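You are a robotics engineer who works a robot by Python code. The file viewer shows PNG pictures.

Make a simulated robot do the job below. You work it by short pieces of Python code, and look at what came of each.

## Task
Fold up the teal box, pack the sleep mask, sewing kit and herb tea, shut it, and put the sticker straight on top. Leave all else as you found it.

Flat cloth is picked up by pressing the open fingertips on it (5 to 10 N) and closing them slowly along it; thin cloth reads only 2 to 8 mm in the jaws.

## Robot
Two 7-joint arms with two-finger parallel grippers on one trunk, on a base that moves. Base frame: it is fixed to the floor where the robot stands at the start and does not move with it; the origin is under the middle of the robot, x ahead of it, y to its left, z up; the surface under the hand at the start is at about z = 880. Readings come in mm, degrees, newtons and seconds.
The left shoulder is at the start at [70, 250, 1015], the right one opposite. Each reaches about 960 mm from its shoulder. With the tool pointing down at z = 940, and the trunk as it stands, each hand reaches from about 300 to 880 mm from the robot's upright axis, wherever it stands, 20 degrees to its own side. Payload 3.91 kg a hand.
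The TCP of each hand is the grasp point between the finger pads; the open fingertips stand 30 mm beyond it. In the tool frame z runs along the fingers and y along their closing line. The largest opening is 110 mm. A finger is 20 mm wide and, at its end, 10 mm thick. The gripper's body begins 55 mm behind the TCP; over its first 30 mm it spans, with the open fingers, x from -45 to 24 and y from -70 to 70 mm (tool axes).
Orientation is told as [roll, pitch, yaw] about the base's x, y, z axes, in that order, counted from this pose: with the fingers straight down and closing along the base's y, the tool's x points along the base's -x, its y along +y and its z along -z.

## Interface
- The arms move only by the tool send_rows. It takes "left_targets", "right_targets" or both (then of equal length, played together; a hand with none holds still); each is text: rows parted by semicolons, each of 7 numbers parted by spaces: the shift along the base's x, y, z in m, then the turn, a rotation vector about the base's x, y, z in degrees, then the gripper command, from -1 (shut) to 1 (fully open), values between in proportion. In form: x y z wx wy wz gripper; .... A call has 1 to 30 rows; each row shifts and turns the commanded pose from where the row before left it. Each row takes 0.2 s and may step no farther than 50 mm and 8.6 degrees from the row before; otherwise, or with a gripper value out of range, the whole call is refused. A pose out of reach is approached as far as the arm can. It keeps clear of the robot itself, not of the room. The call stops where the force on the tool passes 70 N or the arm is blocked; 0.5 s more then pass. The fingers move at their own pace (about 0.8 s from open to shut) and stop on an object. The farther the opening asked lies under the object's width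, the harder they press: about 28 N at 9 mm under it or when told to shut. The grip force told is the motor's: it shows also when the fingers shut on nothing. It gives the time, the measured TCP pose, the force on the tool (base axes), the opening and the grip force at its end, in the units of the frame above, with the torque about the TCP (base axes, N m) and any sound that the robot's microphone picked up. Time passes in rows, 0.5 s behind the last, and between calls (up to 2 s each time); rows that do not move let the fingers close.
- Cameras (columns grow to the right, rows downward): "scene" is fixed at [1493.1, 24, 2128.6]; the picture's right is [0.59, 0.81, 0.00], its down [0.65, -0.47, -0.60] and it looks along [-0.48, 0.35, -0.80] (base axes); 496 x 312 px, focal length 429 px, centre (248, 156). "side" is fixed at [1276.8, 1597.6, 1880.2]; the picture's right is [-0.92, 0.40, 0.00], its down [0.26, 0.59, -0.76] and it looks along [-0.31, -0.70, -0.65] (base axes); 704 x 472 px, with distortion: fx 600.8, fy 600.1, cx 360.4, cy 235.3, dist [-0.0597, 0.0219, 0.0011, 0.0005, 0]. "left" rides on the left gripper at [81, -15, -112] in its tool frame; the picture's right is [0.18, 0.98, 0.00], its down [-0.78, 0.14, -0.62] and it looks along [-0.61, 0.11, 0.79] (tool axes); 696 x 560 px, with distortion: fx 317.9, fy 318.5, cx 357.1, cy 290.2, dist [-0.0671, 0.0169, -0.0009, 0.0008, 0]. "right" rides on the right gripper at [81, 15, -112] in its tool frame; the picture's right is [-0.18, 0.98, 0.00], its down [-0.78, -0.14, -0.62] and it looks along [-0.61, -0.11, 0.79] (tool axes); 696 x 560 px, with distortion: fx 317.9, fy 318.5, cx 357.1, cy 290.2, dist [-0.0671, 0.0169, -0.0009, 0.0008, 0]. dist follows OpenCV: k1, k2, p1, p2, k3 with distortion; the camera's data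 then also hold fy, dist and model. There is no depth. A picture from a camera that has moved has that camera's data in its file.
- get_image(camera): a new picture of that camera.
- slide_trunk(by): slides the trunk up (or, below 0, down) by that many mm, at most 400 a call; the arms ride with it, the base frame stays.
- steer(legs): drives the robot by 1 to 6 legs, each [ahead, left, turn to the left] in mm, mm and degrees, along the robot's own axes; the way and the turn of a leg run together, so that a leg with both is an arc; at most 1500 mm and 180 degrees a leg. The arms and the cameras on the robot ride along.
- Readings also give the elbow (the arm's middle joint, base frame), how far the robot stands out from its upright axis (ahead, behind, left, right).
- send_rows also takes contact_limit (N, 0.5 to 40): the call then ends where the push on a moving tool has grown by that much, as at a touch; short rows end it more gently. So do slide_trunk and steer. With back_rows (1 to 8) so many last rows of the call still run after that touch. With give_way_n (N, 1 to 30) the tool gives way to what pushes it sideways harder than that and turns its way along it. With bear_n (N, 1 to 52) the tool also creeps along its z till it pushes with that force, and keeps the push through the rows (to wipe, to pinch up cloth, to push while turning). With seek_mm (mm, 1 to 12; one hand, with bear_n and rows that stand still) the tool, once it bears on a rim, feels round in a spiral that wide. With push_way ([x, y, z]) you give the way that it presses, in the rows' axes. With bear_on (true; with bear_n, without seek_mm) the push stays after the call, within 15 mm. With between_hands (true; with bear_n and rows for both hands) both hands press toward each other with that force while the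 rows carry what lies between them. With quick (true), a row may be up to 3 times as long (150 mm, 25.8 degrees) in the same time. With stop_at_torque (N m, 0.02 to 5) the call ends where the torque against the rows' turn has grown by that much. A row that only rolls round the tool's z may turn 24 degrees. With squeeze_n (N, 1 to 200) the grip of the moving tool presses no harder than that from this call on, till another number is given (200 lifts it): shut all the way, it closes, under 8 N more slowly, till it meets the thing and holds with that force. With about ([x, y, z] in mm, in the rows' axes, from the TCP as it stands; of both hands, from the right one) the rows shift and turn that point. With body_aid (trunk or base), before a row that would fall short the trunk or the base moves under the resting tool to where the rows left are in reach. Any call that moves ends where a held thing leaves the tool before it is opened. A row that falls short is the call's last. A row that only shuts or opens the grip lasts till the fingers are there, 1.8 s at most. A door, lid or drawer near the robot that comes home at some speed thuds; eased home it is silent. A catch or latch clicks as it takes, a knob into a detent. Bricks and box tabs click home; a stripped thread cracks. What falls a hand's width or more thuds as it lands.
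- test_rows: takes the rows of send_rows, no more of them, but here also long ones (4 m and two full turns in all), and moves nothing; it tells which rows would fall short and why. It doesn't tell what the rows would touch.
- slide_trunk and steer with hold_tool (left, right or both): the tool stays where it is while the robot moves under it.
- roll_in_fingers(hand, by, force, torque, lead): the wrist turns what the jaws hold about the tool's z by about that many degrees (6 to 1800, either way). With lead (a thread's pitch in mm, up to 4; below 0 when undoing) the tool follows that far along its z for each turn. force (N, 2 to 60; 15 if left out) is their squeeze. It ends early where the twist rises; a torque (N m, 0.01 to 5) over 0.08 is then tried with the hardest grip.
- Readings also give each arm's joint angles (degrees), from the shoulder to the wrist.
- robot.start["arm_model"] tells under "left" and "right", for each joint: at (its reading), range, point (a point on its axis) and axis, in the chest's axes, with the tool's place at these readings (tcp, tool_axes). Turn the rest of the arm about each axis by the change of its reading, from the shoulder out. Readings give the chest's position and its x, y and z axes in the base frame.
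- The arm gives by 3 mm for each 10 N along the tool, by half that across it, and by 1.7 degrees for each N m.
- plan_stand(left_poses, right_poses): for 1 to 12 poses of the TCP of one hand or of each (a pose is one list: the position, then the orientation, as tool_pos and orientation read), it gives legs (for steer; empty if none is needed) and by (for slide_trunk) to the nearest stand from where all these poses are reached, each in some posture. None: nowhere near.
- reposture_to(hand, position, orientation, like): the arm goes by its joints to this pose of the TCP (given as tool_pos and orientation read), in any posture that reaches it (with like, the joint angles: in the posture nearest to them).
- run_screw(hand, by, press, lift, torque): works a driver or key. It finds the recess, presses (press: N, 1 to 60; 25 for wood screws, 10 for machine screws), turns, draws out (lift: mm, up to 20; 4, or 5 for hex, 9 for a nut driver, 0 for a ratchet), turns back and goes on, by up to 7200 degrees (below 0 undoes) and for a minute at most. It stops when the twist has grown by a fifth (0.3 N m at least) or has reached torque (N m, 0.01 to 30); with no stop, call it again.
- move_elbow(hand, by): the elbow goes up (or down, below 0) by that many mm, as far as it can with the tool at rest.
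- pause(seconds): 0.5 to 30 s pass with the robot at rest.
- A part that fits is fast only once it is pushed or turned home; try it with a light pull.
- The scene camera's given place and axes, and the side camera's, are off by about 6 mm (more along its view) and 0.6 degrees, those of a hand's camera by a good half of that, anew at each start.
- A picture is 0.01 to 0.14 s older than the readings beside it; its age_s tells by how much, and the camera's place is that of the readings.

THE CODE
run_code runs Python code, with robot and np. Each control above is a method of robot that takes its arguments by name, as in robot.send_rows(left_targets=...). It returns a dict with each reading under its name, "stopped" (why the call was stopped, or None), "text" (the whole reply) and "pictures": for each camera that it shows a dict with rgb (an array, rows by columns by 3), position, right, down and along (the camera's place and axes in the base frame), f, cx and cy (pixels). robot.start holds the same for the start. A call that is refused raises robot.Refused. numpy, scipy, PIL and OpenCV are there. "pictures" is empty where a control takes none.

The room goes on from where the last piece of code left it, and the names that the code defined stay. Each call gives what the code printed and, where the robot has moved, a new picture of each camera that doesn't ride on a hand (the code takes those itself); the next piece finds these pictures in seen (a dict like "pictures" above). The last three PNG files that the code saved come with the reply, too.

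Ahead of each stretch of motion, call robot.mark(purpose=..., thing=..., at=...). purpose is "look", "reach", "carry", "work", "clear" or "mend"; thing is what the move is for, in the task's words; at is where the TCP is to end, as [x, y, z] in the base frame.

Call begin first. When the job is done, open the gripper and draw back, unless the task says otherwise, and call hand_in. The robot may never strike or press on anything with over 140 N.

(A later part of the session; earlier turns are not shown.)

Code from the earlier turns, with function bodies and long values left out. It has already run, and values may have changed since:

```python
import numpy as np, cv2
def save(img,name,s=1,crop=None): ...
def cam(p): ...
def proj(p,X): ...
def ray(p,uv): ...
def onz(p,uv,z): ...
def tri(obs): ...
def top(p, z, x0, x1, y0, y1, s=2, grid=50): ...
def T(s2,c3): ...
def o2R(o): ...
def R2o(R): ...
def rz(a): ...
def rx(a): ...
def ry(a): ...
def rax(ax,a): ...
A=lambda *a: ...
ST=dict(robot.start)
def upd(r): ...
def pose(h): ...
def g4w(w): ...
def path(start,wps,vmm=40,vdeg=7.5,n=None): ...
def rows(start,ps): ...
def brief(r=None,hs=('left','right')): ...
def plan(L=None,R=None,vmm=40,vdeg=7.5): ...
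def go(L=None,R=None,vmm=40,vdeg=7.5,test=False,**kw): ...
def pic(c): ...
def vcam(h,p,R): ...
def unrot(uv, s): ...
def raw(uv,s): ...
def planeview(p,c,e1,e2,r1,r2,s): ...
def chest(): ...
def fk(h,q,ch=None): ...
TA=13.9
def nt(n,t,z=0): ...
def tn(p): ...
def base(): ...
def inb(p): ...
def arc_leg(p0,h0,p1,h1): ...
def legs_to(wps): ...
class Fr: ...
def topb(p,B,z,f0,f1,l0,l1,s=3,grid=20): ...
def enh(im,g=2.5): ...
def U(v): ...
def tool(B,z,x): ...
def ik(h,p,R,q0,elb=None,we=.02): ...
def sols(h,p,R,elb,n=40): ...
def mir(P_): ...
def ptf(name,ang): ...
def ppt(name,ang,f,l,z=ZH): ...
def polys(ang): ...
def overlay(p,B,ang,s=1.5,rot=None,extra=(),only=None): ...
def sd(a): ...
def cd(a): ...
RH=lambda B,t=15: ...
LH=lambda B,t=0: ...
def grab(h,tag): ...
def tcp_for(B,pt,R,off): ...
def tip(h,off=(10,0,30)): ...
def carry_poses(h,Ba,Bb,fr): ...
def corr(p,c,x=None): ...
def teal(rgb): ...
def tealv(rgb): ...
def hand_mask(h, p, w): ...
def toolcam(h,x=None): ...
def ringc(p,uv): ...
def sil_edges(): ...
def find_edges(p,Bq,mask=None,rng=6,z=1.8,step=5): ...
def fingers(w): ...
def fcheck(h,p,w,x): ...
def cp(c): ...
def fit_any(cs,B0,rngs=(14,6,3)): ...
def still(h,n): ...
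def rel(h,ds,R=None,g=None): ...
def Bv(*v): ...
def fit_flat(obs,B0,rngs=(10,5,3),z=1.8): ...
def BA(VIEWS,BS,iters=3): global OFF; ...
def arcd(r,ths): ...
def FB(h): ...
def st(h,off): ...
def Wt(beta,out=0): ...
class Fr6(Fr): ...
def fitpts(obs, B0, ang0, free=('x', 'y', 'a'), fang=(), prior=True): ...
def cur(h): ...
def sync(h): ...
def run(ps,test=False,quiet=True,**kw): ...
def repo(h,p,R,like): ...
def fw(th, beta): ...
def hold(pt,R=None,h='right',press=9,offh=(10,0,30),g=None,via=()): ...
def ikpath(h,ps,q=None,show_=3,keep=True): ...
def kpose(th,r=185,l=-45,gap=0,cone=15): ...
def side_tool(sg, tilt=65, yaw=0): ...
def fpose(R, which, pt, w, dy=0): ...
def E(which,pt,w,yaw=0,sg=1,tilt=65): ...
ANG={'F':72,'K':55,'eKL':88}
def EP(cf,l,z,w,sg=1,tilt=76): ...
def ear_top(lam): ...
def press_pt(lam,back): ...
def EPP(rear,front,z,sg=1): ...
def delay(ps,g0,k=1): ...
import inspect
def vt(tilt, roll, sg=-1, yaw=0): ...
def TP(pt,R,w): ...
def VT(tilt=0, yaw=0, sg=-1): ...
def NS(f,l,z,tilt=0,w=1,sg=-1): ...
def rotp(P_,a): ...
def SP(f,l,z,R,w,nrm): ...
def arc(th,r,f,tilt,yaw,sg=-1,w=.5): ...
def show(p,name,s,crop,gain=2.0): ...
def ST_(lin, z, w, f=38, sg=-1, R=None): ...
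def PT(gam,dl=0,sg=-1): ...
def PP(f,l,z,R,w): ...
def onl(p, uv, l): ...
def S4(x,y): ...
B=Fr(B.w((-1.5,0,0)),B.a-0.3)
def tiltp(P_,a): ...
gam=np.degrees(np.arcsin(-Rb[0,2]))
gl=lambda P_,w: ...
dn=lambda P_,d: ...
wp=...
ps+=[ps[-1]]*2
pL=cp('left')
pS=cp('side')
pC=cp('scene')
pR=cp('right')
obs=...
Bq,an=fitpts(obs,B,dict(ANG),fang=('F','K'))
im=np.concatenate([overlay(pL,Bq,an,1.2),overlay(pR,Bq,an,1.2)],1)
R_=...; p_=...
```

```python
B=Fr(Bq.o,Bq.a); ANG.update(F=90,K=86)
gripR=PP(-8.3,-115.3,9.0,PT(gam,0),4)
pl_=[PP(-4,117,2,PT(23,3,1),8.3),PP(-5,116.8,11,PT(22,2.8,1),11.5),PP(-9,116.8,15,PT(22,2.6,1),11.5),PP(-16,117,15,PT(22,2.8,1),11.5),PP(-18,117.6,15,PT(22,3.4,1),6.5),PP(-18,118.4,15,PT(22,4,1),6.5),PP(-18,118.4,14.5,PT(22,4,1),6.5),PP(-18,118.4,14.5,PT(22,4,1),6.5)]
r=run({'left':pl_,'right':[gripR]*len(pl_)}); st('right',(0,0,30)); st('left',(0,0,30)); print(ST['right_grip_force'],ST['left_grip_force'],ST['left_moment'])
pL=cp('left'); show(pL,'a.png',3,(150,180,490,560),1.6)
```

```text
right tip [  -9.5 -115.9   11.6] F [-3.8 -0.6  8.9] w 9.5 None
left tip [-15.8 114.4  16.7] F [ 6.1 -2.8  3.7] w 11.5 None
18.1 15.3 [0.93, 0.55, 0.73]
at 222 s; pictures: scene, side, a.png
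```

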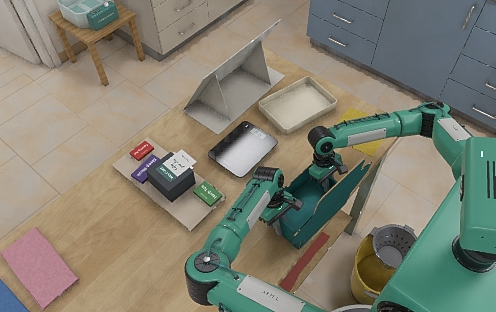

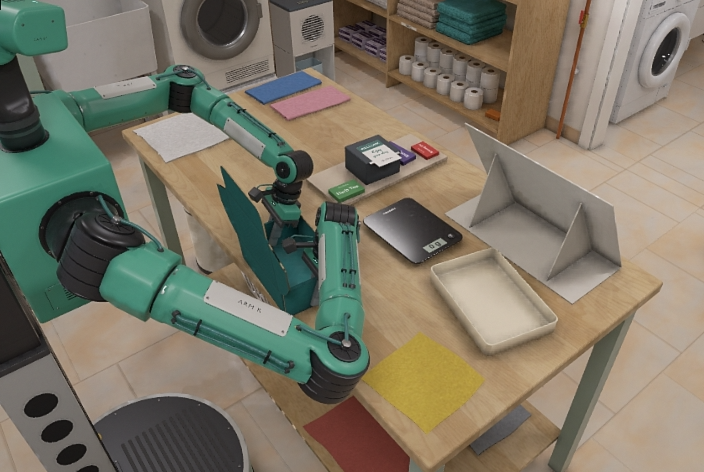

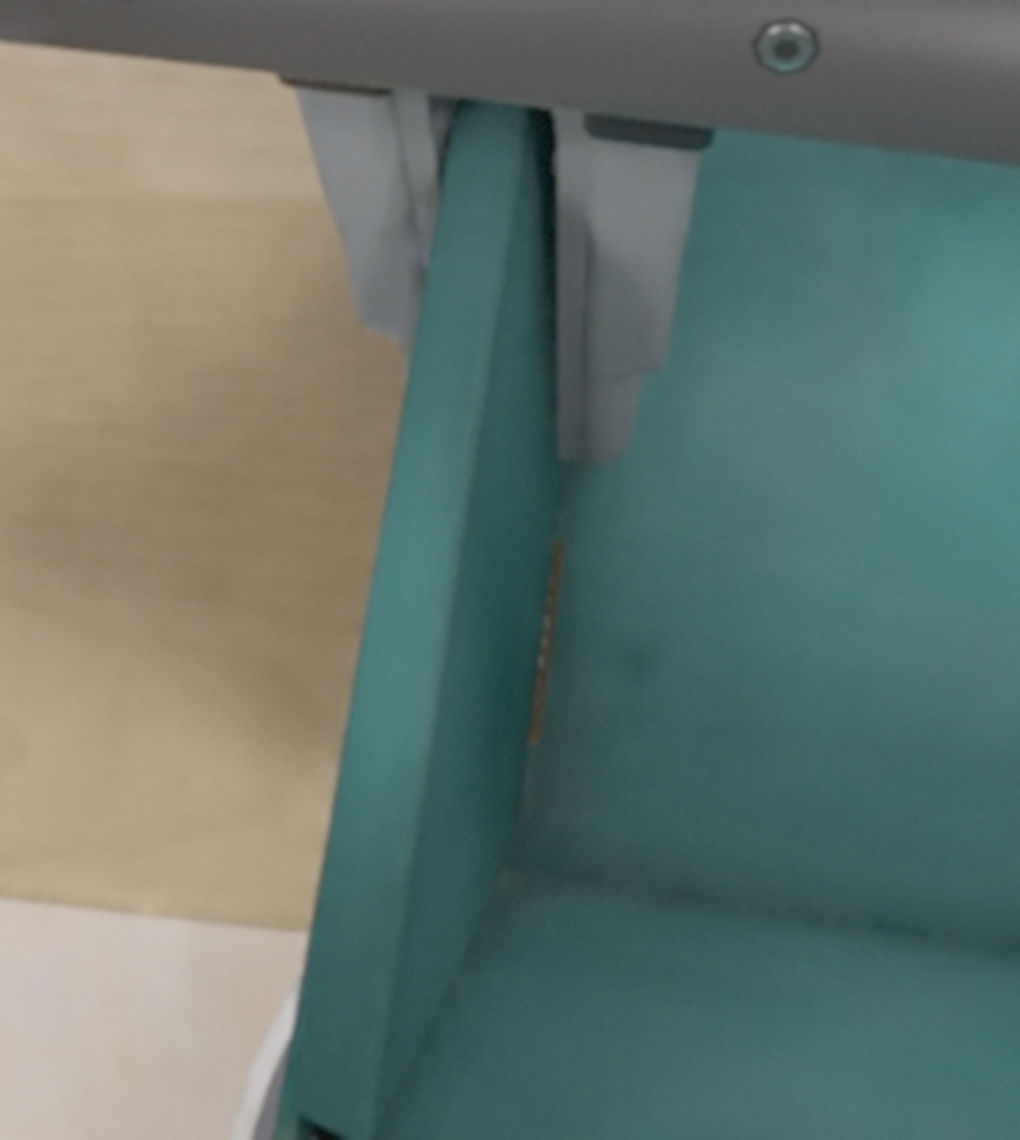

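```python
pl_=[PP(-16,117.8,13,PT(22,3.8,1),8.2),PP(-16,117.8,12,PT(22,3.8,1),8.2),PP(-16,117.8,11,PT(22,3.8,1),8.2)]+[PP(-17,117.8,11-3*i,PT(22+.33*i,3.8,1),8.2) for i in range(1,7)]
pl_+=[pl_[-1]]*2
r=run({'left':pl_}); st('right',(0,0,30)); st('left',(0,0,30)); print(ST['right_grip_force'],ST['left_grip_force'],ST['left_moment'])
p_,R_=pose('left'); print('rail',B.b(p_+R_@A(-24,0,-55)).round(1))
pL=cp('left'); show(pL,'a.png',3,(150,180,490,560),1.6)
```

```text
> heard: click, click
right tip [  -9.6 -115.6   11.6] F [ 1.4 -1.2  5.9] w 9.5 None
left tip [-14.  116.3   9. ] F [-3.3  7.4 44.3] w 12.3 None
18.1 12.7 [0.46, 2.17, 0.32]
rail [ 37.6 113.8  80.7]
at 224 s; pictures: scene, side, a.png
```

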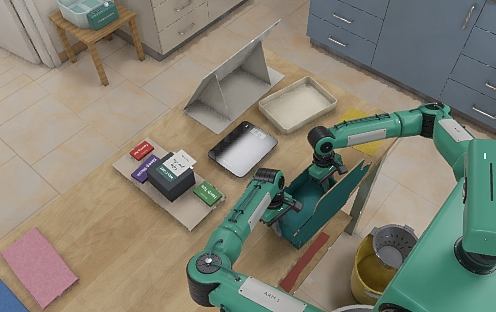

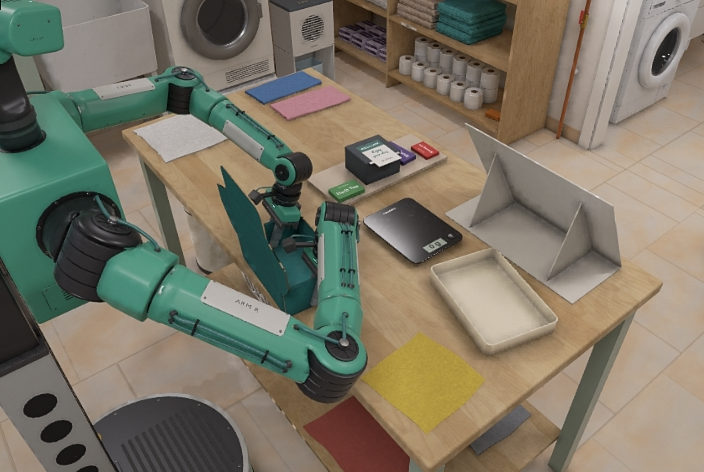

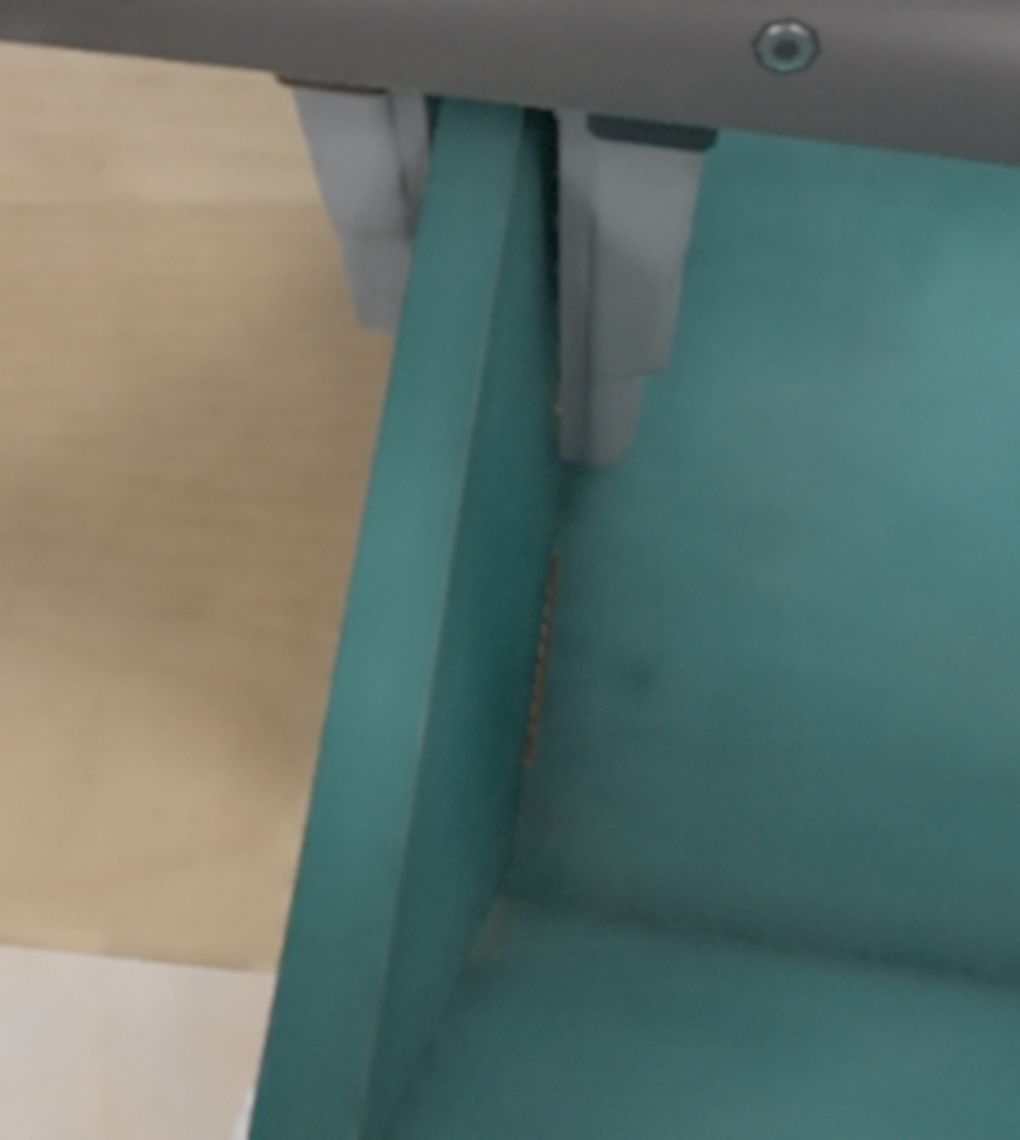

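```python
pS=cp('side'); pC=cp('scene')
show(pS,'a.png',4,(60,300,360,472),1.5)
show(pC,'b.png',4,(260,130,496,312),1.5)
print({k:ST[k] for k in ('stands out','chest position','robot x, y, heading')})
```

```text
{'stands out': [619.0, 290.0, 396.0, 614.0], 'chest position': [1512.2, 583.0, 1263.1], 'robot x, y, heading': [1511.2, 580.1, -165.9]}
at 224 s; pictures: a.png, b.png
```

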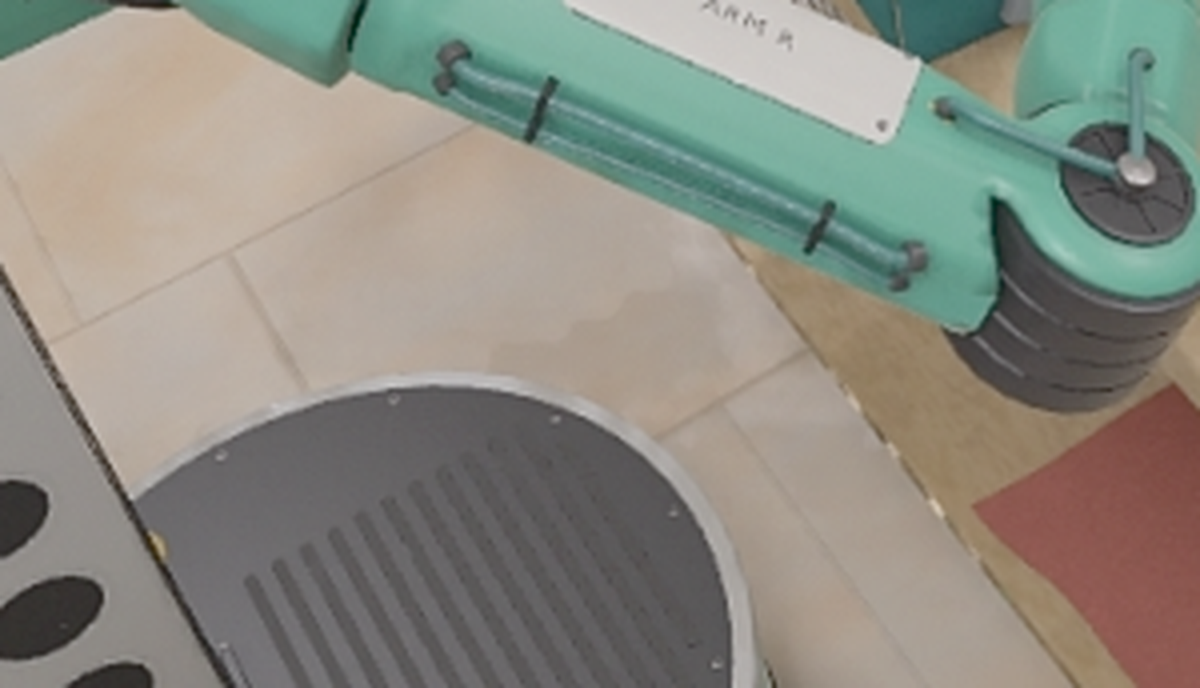

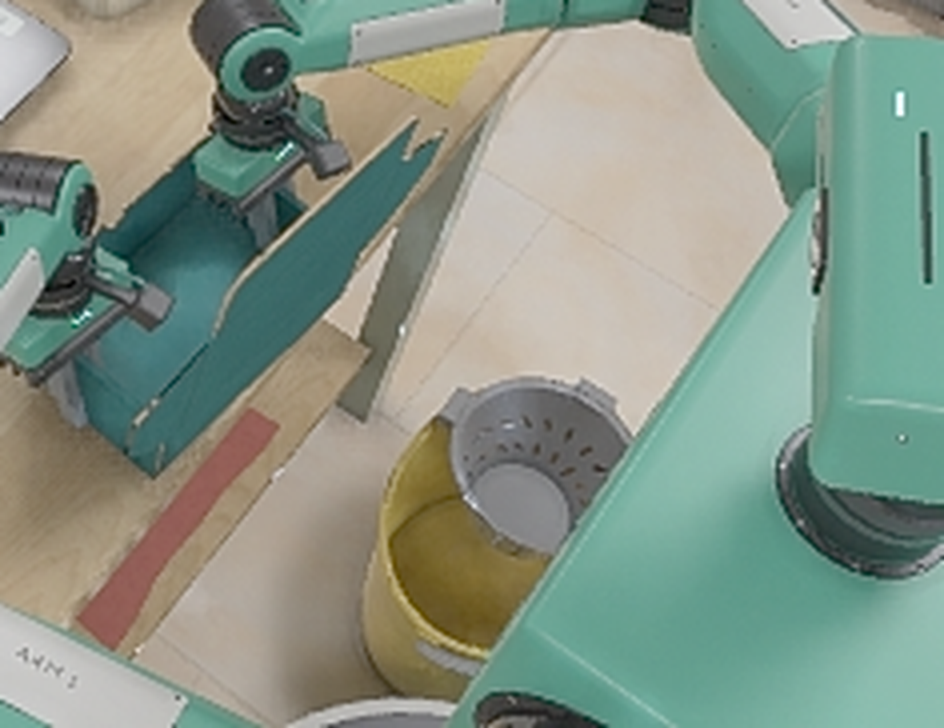

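```python
uv=np.array([(133,495),(280,402),(440,370),(580,397),(690,480),(745,590),(765,680)])/4+A(60,300)-.5
c=A(1511.2,580.1)
for z in (150,200,250,300,350):
    P_=onz(pS,uv,z)[:,:2]; d=np.linalg.norm(P_-c,axis=1); print(z,d.round())
for z in (150,200,250,300,350):
    a=onz(pS,np.array([(730,237),(1075,685)])/4+A(60,300),z); b=onz(pC,np.array([(135,655),(368,350)])/4+A(260,130),z)
    print(z,[tn(x).round()[:2] for x in list(a)+list(b)])
```

```text
150 [373. 383. 373. 350. 318. 290. 280.]
200 [333. 342. 336. 321. 301. 285. 283.]
250 [293. 301. 300. 294. 286. 282. 289.]
300 [253. 261. 265. 269. 275. 284. 298.]
350 [214. 220. 231. 247. 268. 288. 309.]
150 [array([703., -92.]), array([708., 448.]), array([711., 311.]), array([706., 827.])]
200 [array([717., -54.]), array([721., 471.]), array([719., 294.]), array([714., 798.])]
250 [array([731., -15.]), array([735., 494.]), array([726., 278.]), array([721., 768.])]
300 [array([745.,  23.]), array([749., 517.]), array([734., 262.]), array([729., 739.])]
350 [array([758.,  62.]), array([762., 540.]), array([741., 245.]), array([736., 709.])]
at 224 s; pictures: none, as the robot has not moved
```

```python
p_,R_=pose('left'); Rb=B.R.T@R_; gamL=np.degrees(np.arcsin(-Rb[0,2])); tbL=B.b(tip('left',(0,0,30))); yawL=np.degrees(np.arctan2(-Rb[0,1],Rb[1,1])); print(gamL,tbL,yawL)
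gripL=PP(tbL[0],115.0,tbL[2]+.6,PT(gamL,0,1),2)
l1=[PP(-16,116.8,1,PT(22.5,2.2,1),2),PP(tbL[0],115.6,7,PT(gamL+.7,.8,1),2),gripL]
Rv=PT(0,0)
wr=[PP(22,-116,98,PT(gam,0),36),PP(45,-160,190,PT(10,0),45),PP(30,-215,250,Rv,50)]
pr_=[gl(cur('right'),9.5)[:2]+(cur('right')[2],)]*2+[gl(cur('right'),36)]*2+path(gl(cur('right'),36),wr,40)
pl_=l1+[gripL]*(len(pr_)-3)
run({'left':pl_,'right':pr_},test=True)
robot.mark(purpose='clear',thing='teal box, right wall',at=[float(x) for x in pr_[-1][0]])
r=run({'left':pl_,'right':pr_}); st('right',(0,0,30)); st('left',(0,0,30)); print(ST['left_grip_force'],ST['left_moment'],ST['stands out'])
pL=cp('left'); pR=cp('right'); pC=cp('scene'); pS=cp('side')
save(np.concatenate([overlay(pL,B,ANG,1.2),overlay(pR,B,ANG,1.2)],1),'a.png')
save(overlay(pC,B,ANG,4),'b.png',1,crop=(800,450,1600,1250)); show(pS,'c.png',5,(200,140,380,330),1.5)
```

```text
19.95734628367846 [-13.97987595 116.32900952   9.02503344] 0.8172841948917549
12 rows; every row is in reach
right tip [  29.9 -213.5  250.9] F [-0.6 -0.2  0.3] w 50.0 None
left tip [-13.1 113.8  10.6] F [-1.6  1.   5.2] w 9.7 None
28.4 [0.12, 0.41, 0.17] [617.0, 290.0, 404.0, 688.0]
at 228 s; pictures: scene, side, a.png, b.png, c.png
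```

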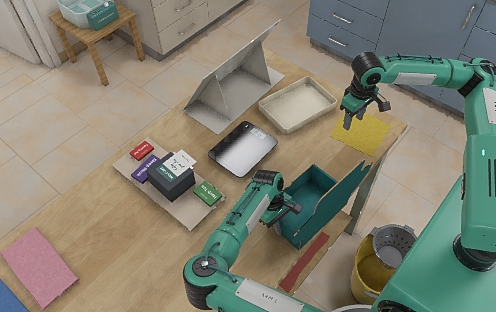

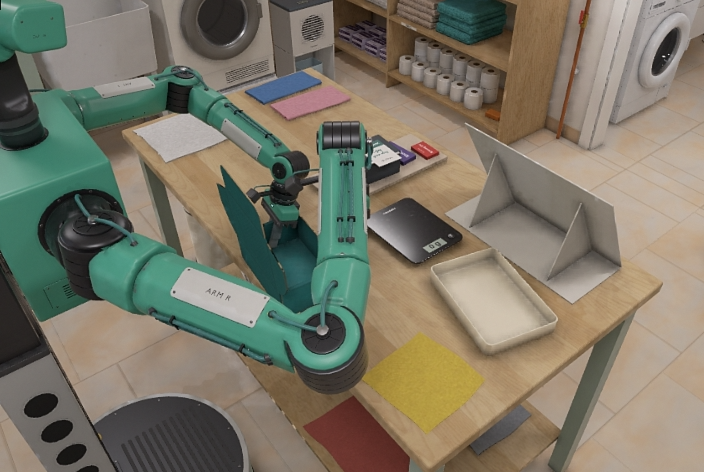

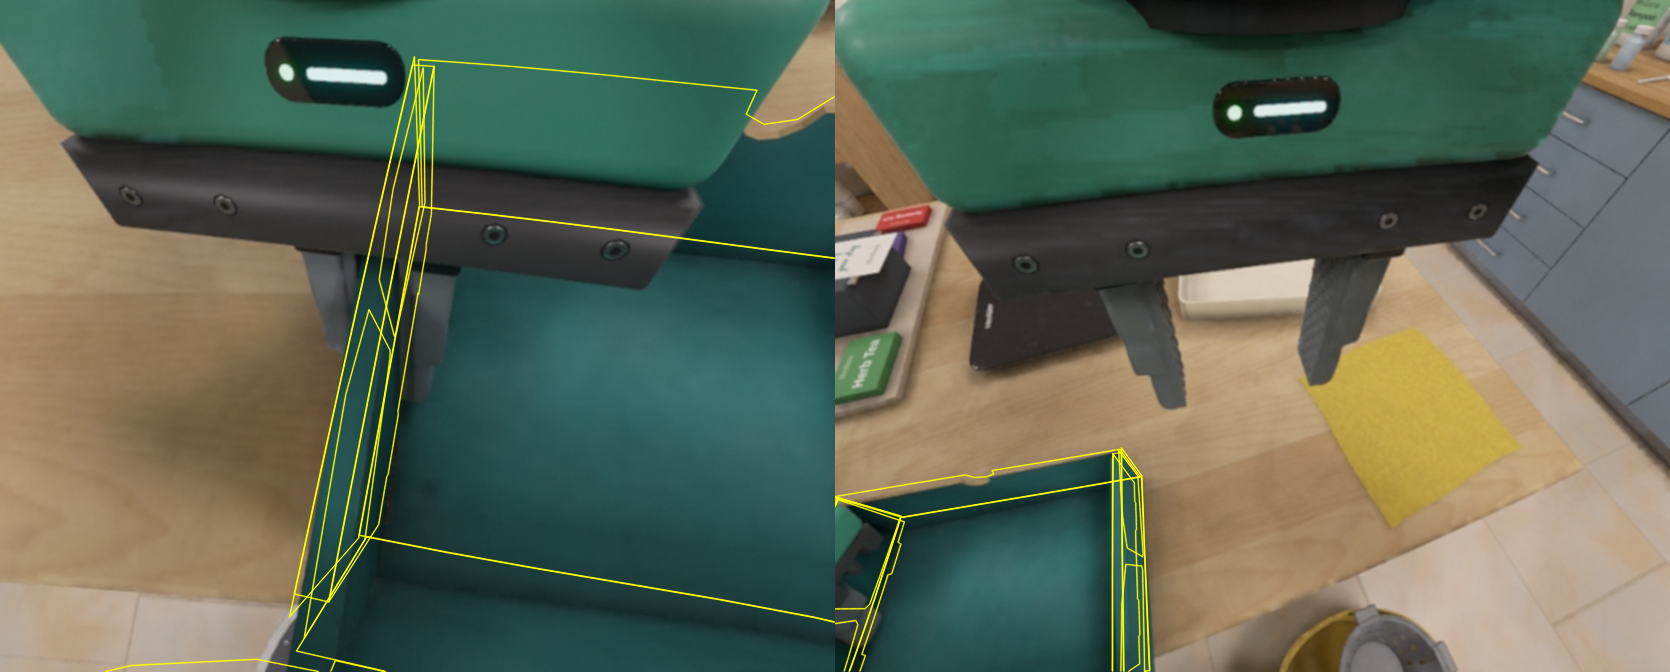

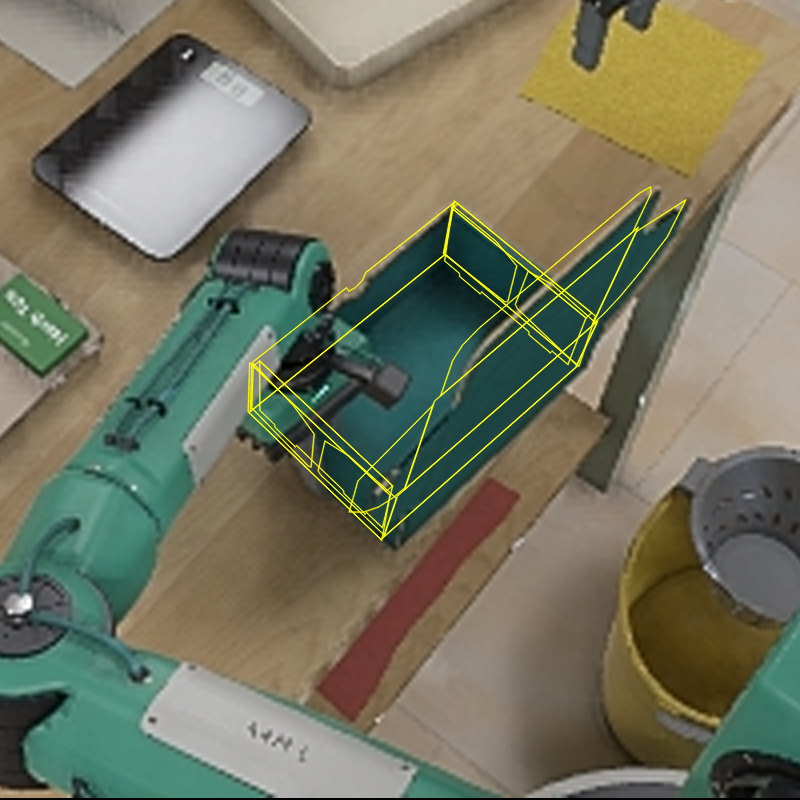

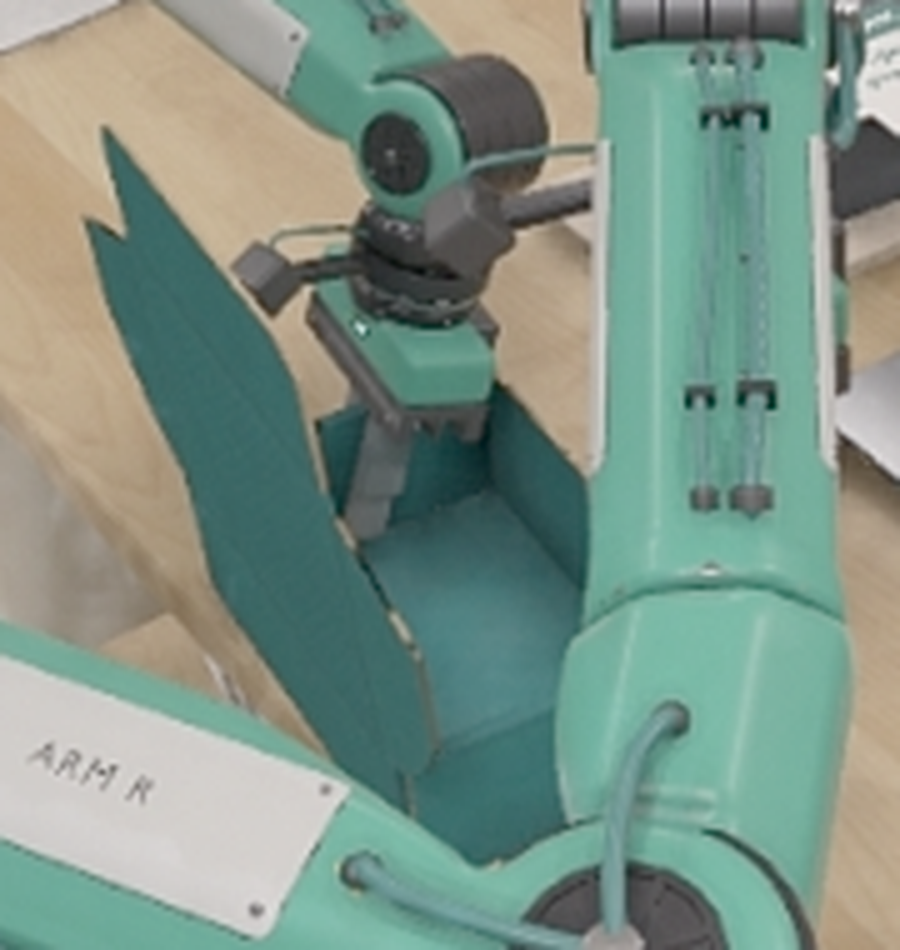

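```python
obs=[(pC,(800+394,450+550),4,'base',-76,117.5),(pC,(800+581,450+369),4,'base',-76,-117.5),(pC,(800+356,450+297),4,'F',154.3,11),
     (pS,(1000+214,700+585),5,'base',-76,117.5),(pL,(377,578),1.2,'base',-76,110),(pR,(988-835,477),1.2,'F',154.3,-11),(pR,(1120-835,453),1.2,'F',154.3,-116),
     (pS,(1000+84,700+216),5,'DL',-273,175),(pC,(800+690,450+207),4,'DR',-273,-175)]
Bq,an=fitpts(obs,B,dict(ANG),fang=('F','K'))
print(Bq.b(tip('left',(0,0,30))).round(1),(Bq.R.T@pose('left')[1])[:,1].round(3), tn(Bq.o))
save(np.concatenate([overlay(pL,Bq,an,1.2),overlay(pR,Bq,an,1.2)],1),'a.png')
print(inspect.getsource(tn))
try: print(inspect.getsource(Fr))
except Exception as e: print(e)
```

```text
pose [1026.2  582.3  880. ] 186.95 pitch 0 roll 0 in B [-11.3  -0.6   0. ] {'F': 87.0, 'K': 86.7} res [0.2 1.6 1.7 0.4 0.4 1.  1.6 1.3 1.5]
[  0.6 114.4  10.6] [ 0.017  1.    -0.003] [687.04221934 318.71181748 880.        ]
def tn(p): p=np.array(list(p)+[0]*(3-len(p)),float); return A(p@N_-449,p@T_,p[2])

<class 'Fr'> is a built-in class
at 228 s; pictures: a.png
```

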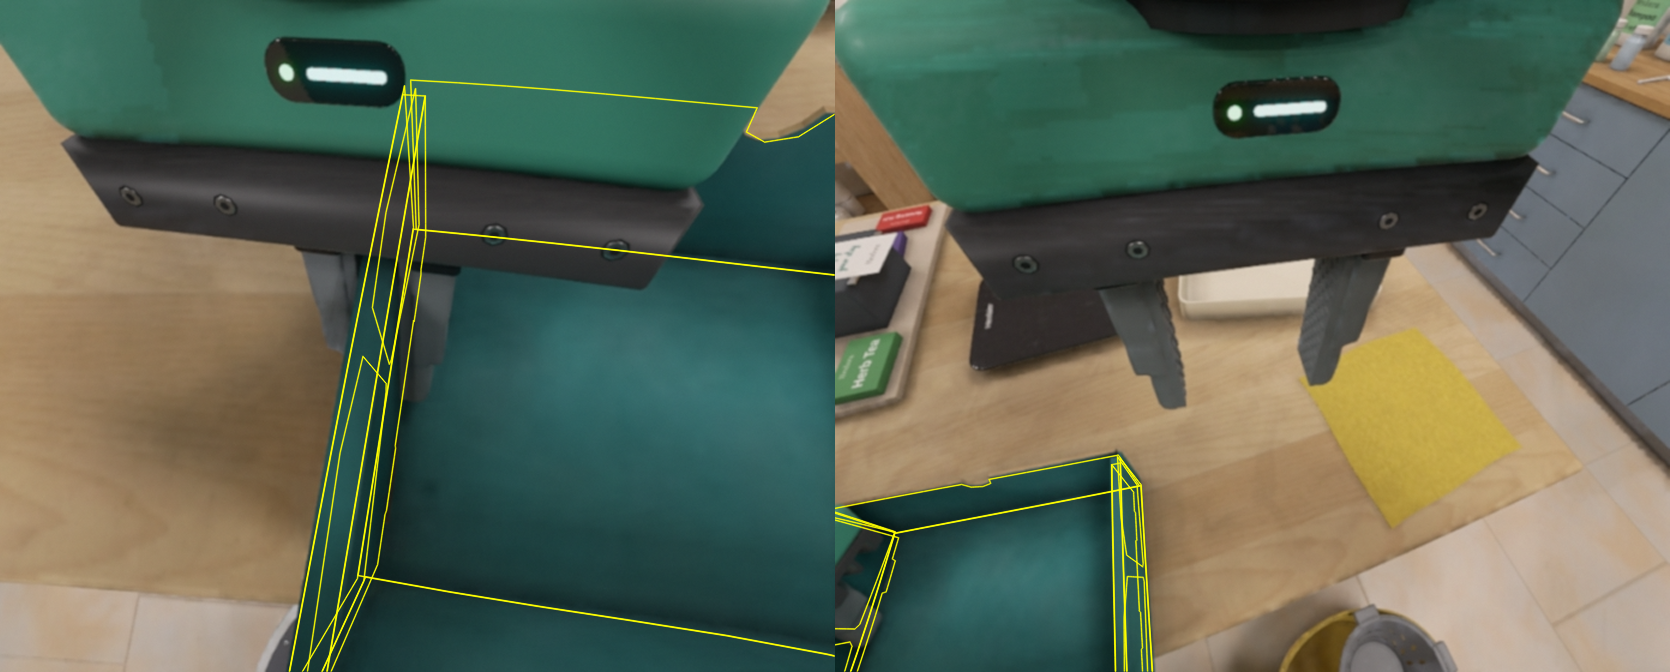

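```python
B=Fr(Bq.o,186.4); ANG.update(F=87,K=86.7)
sync('left'); p_,R_,g_=cur('left')
HB=(B.R.T@(p_-B.o),B.R.T@R_)
robot.mark(purpose='carry',thing='teal box',at=[float(x) for x in Fr(nt(350,-130,880),193.9).w(HB[0])])
def carry(n,t,z,a): Bx=Fr(nt(n,t,880+z),a); return (Bx.w(HB[0]),Bx.R@HB[1],g_)
n0,t0_=tn(B.o)[:2]
ps=[carry(n0,t0_,8,186.4),carry(n0,t0_-6,24,187),carry(n0,t0_-22,40,188.5),carry(n0,t0_-45,45,190)]
r=run({'left':ps}); st('left',(0,0,30)); print(ST['left_moment'])
L=legs_to([(nt(1082,-10),TA+180)]); print(L)
r=upd(robot.steer(legs=L)); sync('left'); sync('right'); brief(); print(base(),tn(base()[0]))
```

```text
left tip [-16.1 159.7  53.5] F [ 0.8 -0.8 -1.2] w 9.3 None
[-0.15, 0.04, 0.0]
[[75.7, 209.9, -0.2]]
t 231.1 stopped: None
  left [1025.8, 201.4, 962.0] [0.1, 20.2, -170.6] F [-0.5, -0.3, -0.8] M [-0.09, 0.05, -0.01] w 9.2 27.4 elb [1149.4, -115.9, 1219.4] q [83.2, 22.7, -99.8, 97.5, 100.9, -85.5, 69.1]
  right [939.5, 568.6, 1159.3] [-0.2, 0.1, -174.3] F [-0.2, 0.1, 0.3] M [0.0, 0.03, -0.02] w 50.0 0.1 elb [1100.9, 889.1, 1251.7] q [83.1, 65.5, -67.8, 119.1, 95.2, -105.4, 61.9]
  > stops so far: 1, the hardest at 88 N
(array([1490. ,  367.3,    0. ]), -166.1) [1085.60331755   -1.39561961    0.        ]
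at 231 s; pictures: scene, side
```

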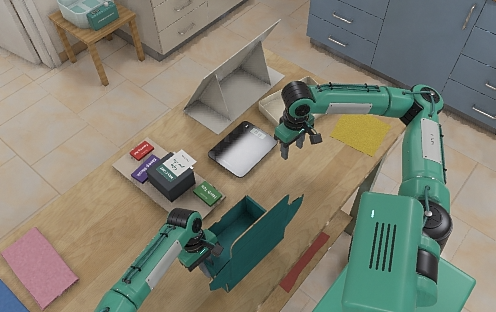

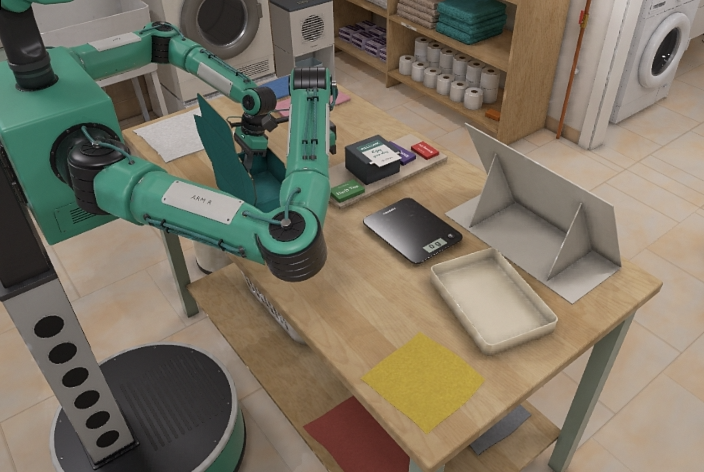

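```python
p_,R_,_=cur('left'); Rb_=R_@HB[1].T; ob=p_-Rb_@HB[0]; print(tn(ob),np.degrees(np.arctan2(Rb_[1,0],Rb_[0,0])),Rb_[2].round(3))
for nn in (330,350,370,390):
    ps=path(cur('left'),[carry(580,-60,45,192.5),carry(500,-122,40,193.9),carry(nn+30,-130,22,193.9),carry(nn,-130,10,193.9),carry(nn,-130,0,193.9)],36)
    print(nn); run({'left':ps},test=True)
```

```text
[613.32937177  62.31846105 922.67491696] -170.19911080870872 [-0.016  0.005  1.   ]
330
12 rows; every row is in reach
350
11 rows; every row is in reach
370
11 rows; every row is in reach
390
10 rows; every row is in reach
at 231 s; pictures: scene, side
```

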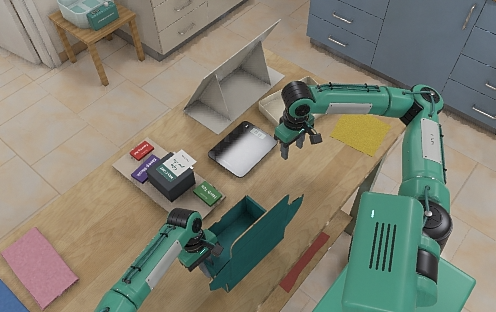

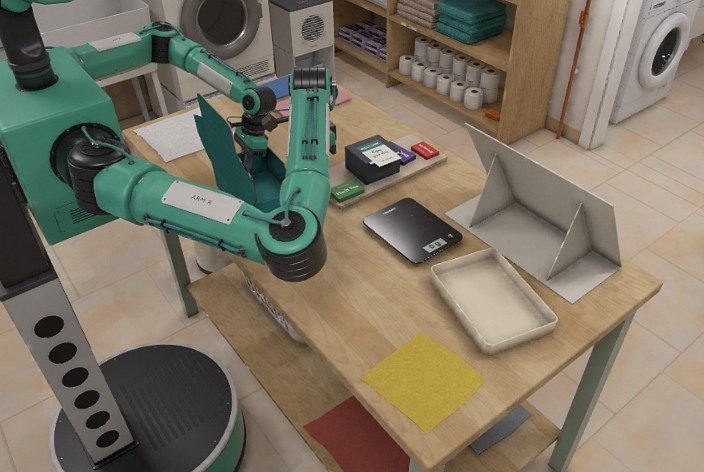

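```python
def lidpts(Bx,an):
    P_=polys(an); out=[]
    for k in('lid','T','DL','DR'):
        v=np.r_[P_[k],P_[k][:1]]
        out+= [np.linspace(a,b,12) for a,b in zip(v,v[1:])]
    return Bx.w(np.concatenate(out))
def segd(P_,a,b):
    u=np.clip((P_-a)@(b-a)/((b-a)@(b-a)),0,1); return np.linalg.norm(P_-a-u[:,None]*(b-a),axis=1).min()
q0=np.array(ST['left_joint angles']); c0,Rc0=chest()
print('now',segd(lidpts(Fr(ob,189.8),ANG),*fk('left',q0)[2][[3,5]]).round())
for dt in (0,-100,-200):
  for nn in (330,350,380,410,450):
    q=q0.copy(); 
    for P_ in path(cur('left'),[carry(500,-122-dt,40,193.9),carry(nn,-130-dt,0,193.9)],40): q,e=ik('left',P_[0],P_[1],q)
    pts=fk('left',q)[2]; Bx=Fr(nt(nn,-130-dt,880),193.9)
    print(dt,nn,'e',round(e,1),'q4',q[3].round(),'clear',segd(lidpts(Bx,ANG),pts[3],pts[5]).round(),'elbow',Bx.b(pts[3]).round())
```

```text
now 136.0
0 330 e 0.1 q4 6.0 clear 16.0 elbow [-289.  119.  299.]
0 350 e 0.0 q4 32.0 clear 49.0 elbow [-275.  203.  313.]
0 380 e 0.0 q4 47.0 clear 61.0 elbow [-257.  252.  320.]
0 410 e 0.0 q4 58.0 clear 70.0 elbow [-239.  285.  324.]
0 450 e 0.0 q4 70.0 clear 80.0 elbow [-216.  320.  329.]
-100 330 e 5.6 q4 6.0 clear 37.0 elbow [-293.  168.  300.]
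-100 350 e 0.0 q4 26.0 clear 52.0 elbow [-268.  232.  308.]
-100 380 e 0.0 q4 43.0 clear 66.0 elbow [-242.  287.  314.]
-100 410 e 0.0 q4 55.0 clear 76.0 elbow [-218.  322.  318.]
-100 450 e 0.0 q4 67.0 clear 89.0 elbow [-189.  357.  321.]
-200 330 e 20.2 q4 6.0 clear 45.0 elbow [-303.  219.  303.]
-200 350 e 6.6 q4 6.0 clear 46.0 elbow [-284.  216.  301.]
-200 380 e 0.0 q4 32.0 clear 65.0 elbow [-239.  296.  307.]
-200 410 e 0.0 q4 46.0 clear 79.0 elbow [-207.  340.  311.]
-200 450 e 0.0 q4 60.0 clear 96.0 elbow [-170.  378.  313.]
at 231 s; pictures: none, as the robot has not moved
```

```python
nn=378
ps=path(cur('left'),[carry(585,-50,44,192.3),carry(510,-120,38,193.9),carry(nn+35,-130,22,193.9),carry(nn+5,-130,10,193.9)],36)+[carry(nn,-130,4,193.9),carry(nn,-130,0.5,193.9),carry(nn,-130,-1,193.9)]
robot.mark(purpose='carry',thing='teal box',at=[float(x) for x in ps[-1][0]])
r=run({'left':ps}); B=Fr(nt(nn,-130,880),193.9); st('left',(0,0,30)); brief(hs=('left',))
pC=cp('scene'); save(overlay(pC,B,ANG,4),'b.png',1,crop=(300,550,1100,1248))
```

```text
left tip [ -0.3 113.4  11.4] F [-0.8  1.   1.6] w 9.2 None
t 234.1 stopped: None
  left [852.2, -39.9, 919.8] [-0.3, 18.8, -166.6] F [1.0, -0.8, 1.6] M [-0.06, 0.14, 0.01] w 9.2 27.8 elb [1148.1, -109.4, 1200.8] q [80.0, 21.4, -98.8, 46.8, 99.8, -91.4, 24.5]
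  > left joints allow a turn about the tool's z of: [190.0, -150.0]
  > stops so far: 1, the hardest at 88 N
at 234 s; pictures: scene, side, b.png
```

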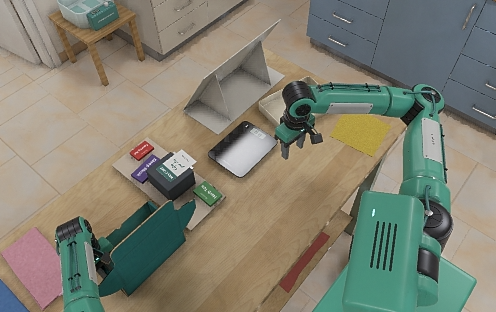

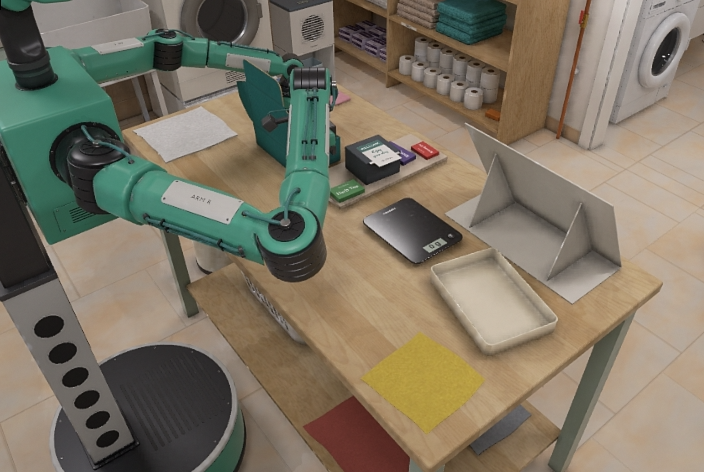

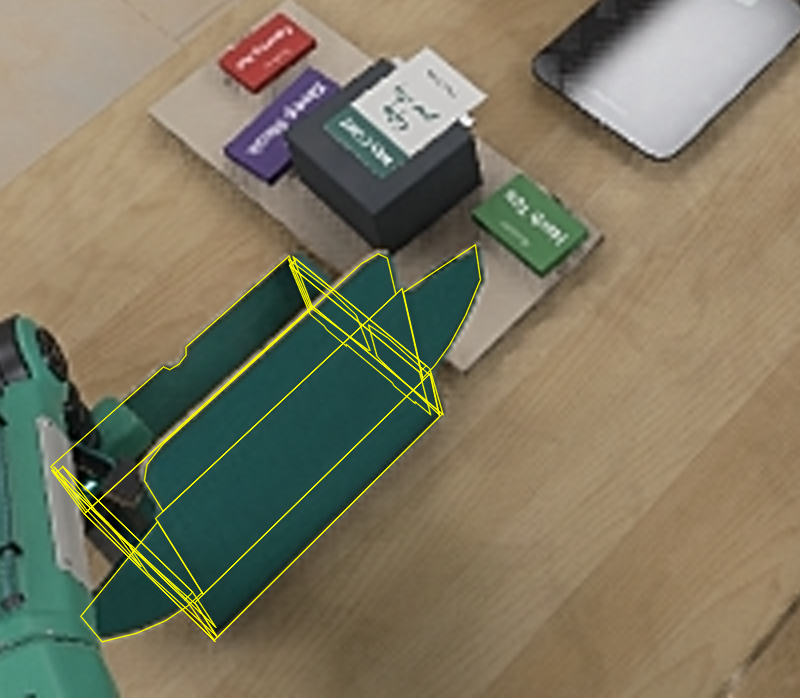

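```python
bp,bh=base(); RB=Fr(bp,bh)
Rv=PT(0,0,1)
trav=(RB.w((490,215,1225)),tool(RB,(.17,0,-.98),(-1,0,0)),g4w(70))
c_=gl(cur('left'),36)
wl=[PP(-3,116,100,PT(17,0,1),36),PP(-15,195,170,PT(8,0,1),45),PP(-70,270,245,PT(0,0,1),55),trav]
pl_=[c_,c_]+path(c_,wl,42)
print(B.b(trav[0]).round())
run({'left':pl_},test=True); q=ikpath('left',pl_)
robot.mark(purpose='clear',thing='teal box',at=[float(x) for x in trav[0]])
r=run({'left':pl_}); brief(); print(ST['stands out'],RB.b(np.array(ST['left_elbow'])).round(),RB.b(np.array(ST['right_elbow'])).round())
pC=cp('scene'); save(overlay(pC,B,ANG,4),'b.png',1,crop=(300,550,1100,1248))
```

```text
[-218.   86.  345.]
16 rows; every row is in reach
0 [ 80.  21. -99.  46. 100. -92.  24.] e 0.0 elb [-259.  248.  318.] wr [ 72. 114. 218.] tcp [  9. 114.  39.]
3 [ 86.  26. -97.  55. 101. -95.  29.] e 0.0 elb [-265.  278.  362.] wr [ 62. 116. 301.] tcp [  6. 116. 119.]
6 [ 93.  41. -96.  71.  98. -94.  30.] e 0.0 elb [-316.  367.  407.] wr [ 13. 198. 391.] tcp [-13. 198. 202.]
9 [100.  56. -94.  88.  96. -95.  32.] e 0.0 elb [-397.  443.  431.] wr [-73. 267. 466.] tcp [-72. 267. 276.]
12 [104.  57. -91. 108.  97. -95.  51.] e 0.0 elb [-408.  449.  446.] wr [-162.  177.  500.] tcp [-145.  177.  311.]
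15 [109.  52. -88. 122. 100. -95.  70.] e 0.0 elb [-386.  426.  475.] wr [-250.   86.  532.] tcp [-218.   86.  345.]
t 238.3 stopped: None
  left [1065.8, 42.3, 1224.2] [0.3, -9.7, -166.4] F [0.0, -0.4, 0.2] M [-0.01, 0.0, 0.03] w 69.4 0.0 elb [1312.6, -244.9, 1360.9] q [110.8, 51.6, -89.7, 121.7, 100.4, -94.2, 70.3]
  right [940.2, 569.7, 1159.6] [-0.1, 0.0, -174.3] F [0.1, 0.0, 0.5] M [0.03, -0.01, -0.01] w 50.0 0.1 elb [1099.6, 889.0, 1251.7] q [83.2, 65.5, -67.7, 119.0, 95.2, -105.4, 61.9]
  > left joints allow a turn about the tool's z of: [240.0, -100.0]
  > stops so far: 1, the hardest at 88 N
[538.0, 290.0, 620.0, 686.0] [ 319.  552. 1361.] [ 254. -600. 1252.]
at 238 s; pictures: scene, side, b.png
```

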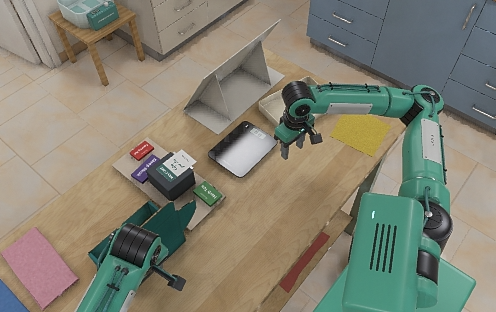

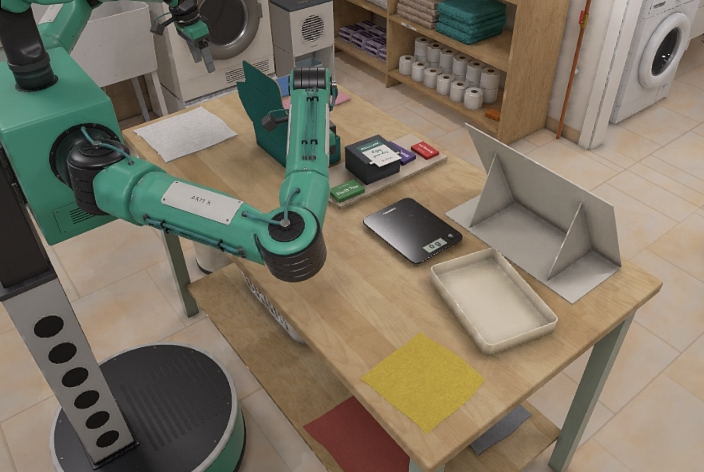

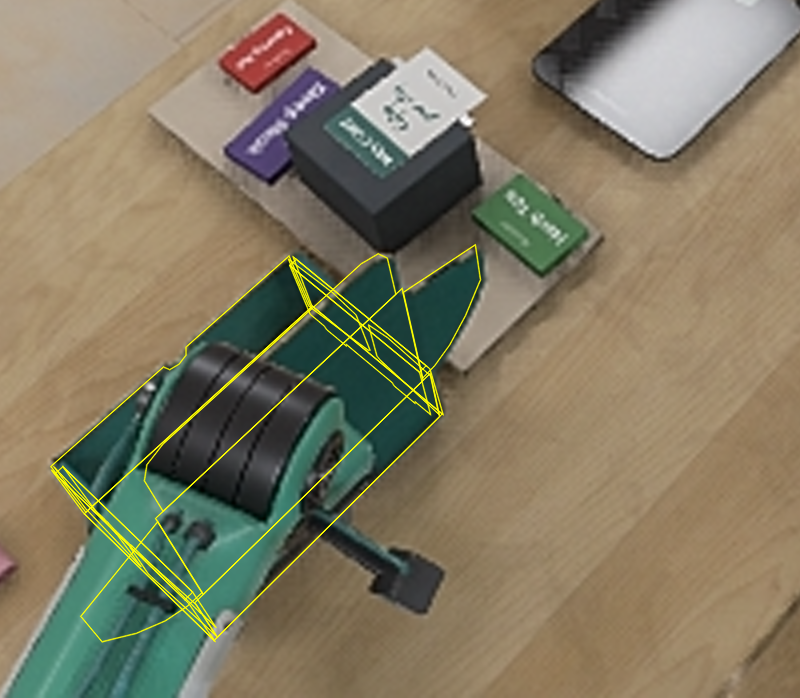

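```python
pS=cp('side')
for nm,uv in [('shelf front right',(503,141)),('shelf mid',(389,86)),('shelf back right',(548,122)),('door frame',(592,123)),('washer fl',(178,101)),('washer fr',(277,76))]:
    print(nm,tn(onz(pS,[uv],0)[0]).round())
route=[(nt(1280,-690),TA+180),(nt(640,-1340),TA+90),(nt(230,-1340),TA+90),(nt(-500,-600),TA),(nt(-320,-120),TA)]
L=legs_to(route); print(L)
p,h=base()
for a,l,w in L:
    for u in np.linspace(0,1,5)[1:]:
        th=np.radians(w*u)
        d=(A(a,l)*u if abs(w)<1e-3 else A(a*np.sin(th)-l*(1-np.cos(th)),a*(1-np.cos(th))+l*np.sin(th))/np.radians(w))
        F_=Fr(Fr(p,h).w((d[0],d[1],0)),h+w*u)
        print(tn(F_.o).round()[:2],round(F_.a-TA),'Lelb',tn(F_.w((319,620,0))).round()[:2],'Relb',tn(F_.w((254,-686,0))).round()[:2],'Rhand',tn(F_.w((540,-330,0))).round()[:2])
    p,h=F_.o,F_.a
```

```text
shelf front right [-1346.  -667.     0.]
shelf mid [-1276. -1637.     0.]
shelf back right [-1736.  -645.     0.]
door frame [-1943.  -468.     0.]
washer fl [  -51. -2364.     0.]
washer fr [ -762. -2259.     0.]
[[-194.3, 688.8, 0.0], [-7.9, 1013.2, -90.0], [-0.0, 410.0, 0.0], [7.9, 1154.5, -90.0], [180.0, 480.0, 0.0]]
[1134. -173.] -180 Lelb [ 815. -793.] Relb [880. 513.] Rhand [594. 157.]
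[1183. -346.] -180 Lelb [ 864. -966.] Relb [929. 340.] Rhand [643. -16.]
[1231. -518.] -180 Lelb [  912. -1138.] Relb [977. 168.] Rhand [ 691. -188.]
[1280. -690.] -180 Lelb [  961. -1310.] Relb [1026.   -4.] Rhand [ 740. -360.]
[1233. -937.] -202 Lelb [  701. -1388.] Relb [1261. -206.] Rhand [ 860. -426.]
[ 1095. -1148.] -225 Lelb [  431. -1360.] Relb [1400. -483.] Rhand [ 946. -532.]
[  886. -1289.] -248 Lelb [  192. -1232.] Relb [1423. -792.] Rhand [ 985. -664.]
[  640. -1340.] -270 Lelb [   20. -1021.] Relb [ 1326. -1086.] Rhand [ 970. -800.]
[  537. -1340.] -270 Lelb [  -83. -1021.] Relb [ 1223. -1086.] Rhand [ 867. -800.]
[  435. -1340.] -270 Lelb [ -185. -1021.] Relb [ 1121. -1086.] Rhand [ 765. -800.]
[  332. -1340.] -270 Lelb [ -288. -1021.] Relb [ 1018. -1086.] Rhand [ 662. -800.]
[  230. -1340.] -270 Lelb [ -390. -1021.] Relb [  916. -1086.] Rhand [ 560. -800.]
[  -51. -1282.] -292 Lelb [-502. -750.] Relb [  680. -1310.] Rhand [ 461. -910.]
[ -288. -1121.] -315 Lelb [-501. -457.] Relb [  376. -1427.] Rhand [ 327. -973.]
[-446. -882.] -338 Lelb [-389. -187.] Relb [   51. -1418.] Rhand [ 179. -980.]
[-500. -600.] -360 Lelb [-181.   20.] Relb [ -246. -1286.] Rhand [  40. -930.]
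[-455. -480.] -360 Lelb [-136.  140.] Relb [ -201. -1166.] Rhand [  85. -810.]
[-410. -360.] -360 Lelb [-91. 260.] Relb [ -156. -1046.] Rhand [ 130. -690.]
[-365. -240.] -360 Lelb [-46. 380.] Relb [-111. -926.] Rhand [ 175. -570.]
[-320. -120.] -360 Lelb [ -1. 500.] Relb [ -66. -806.] Rhand [ 220. -450.]
at 238 s; pictures: none, as the robot has not moved
```

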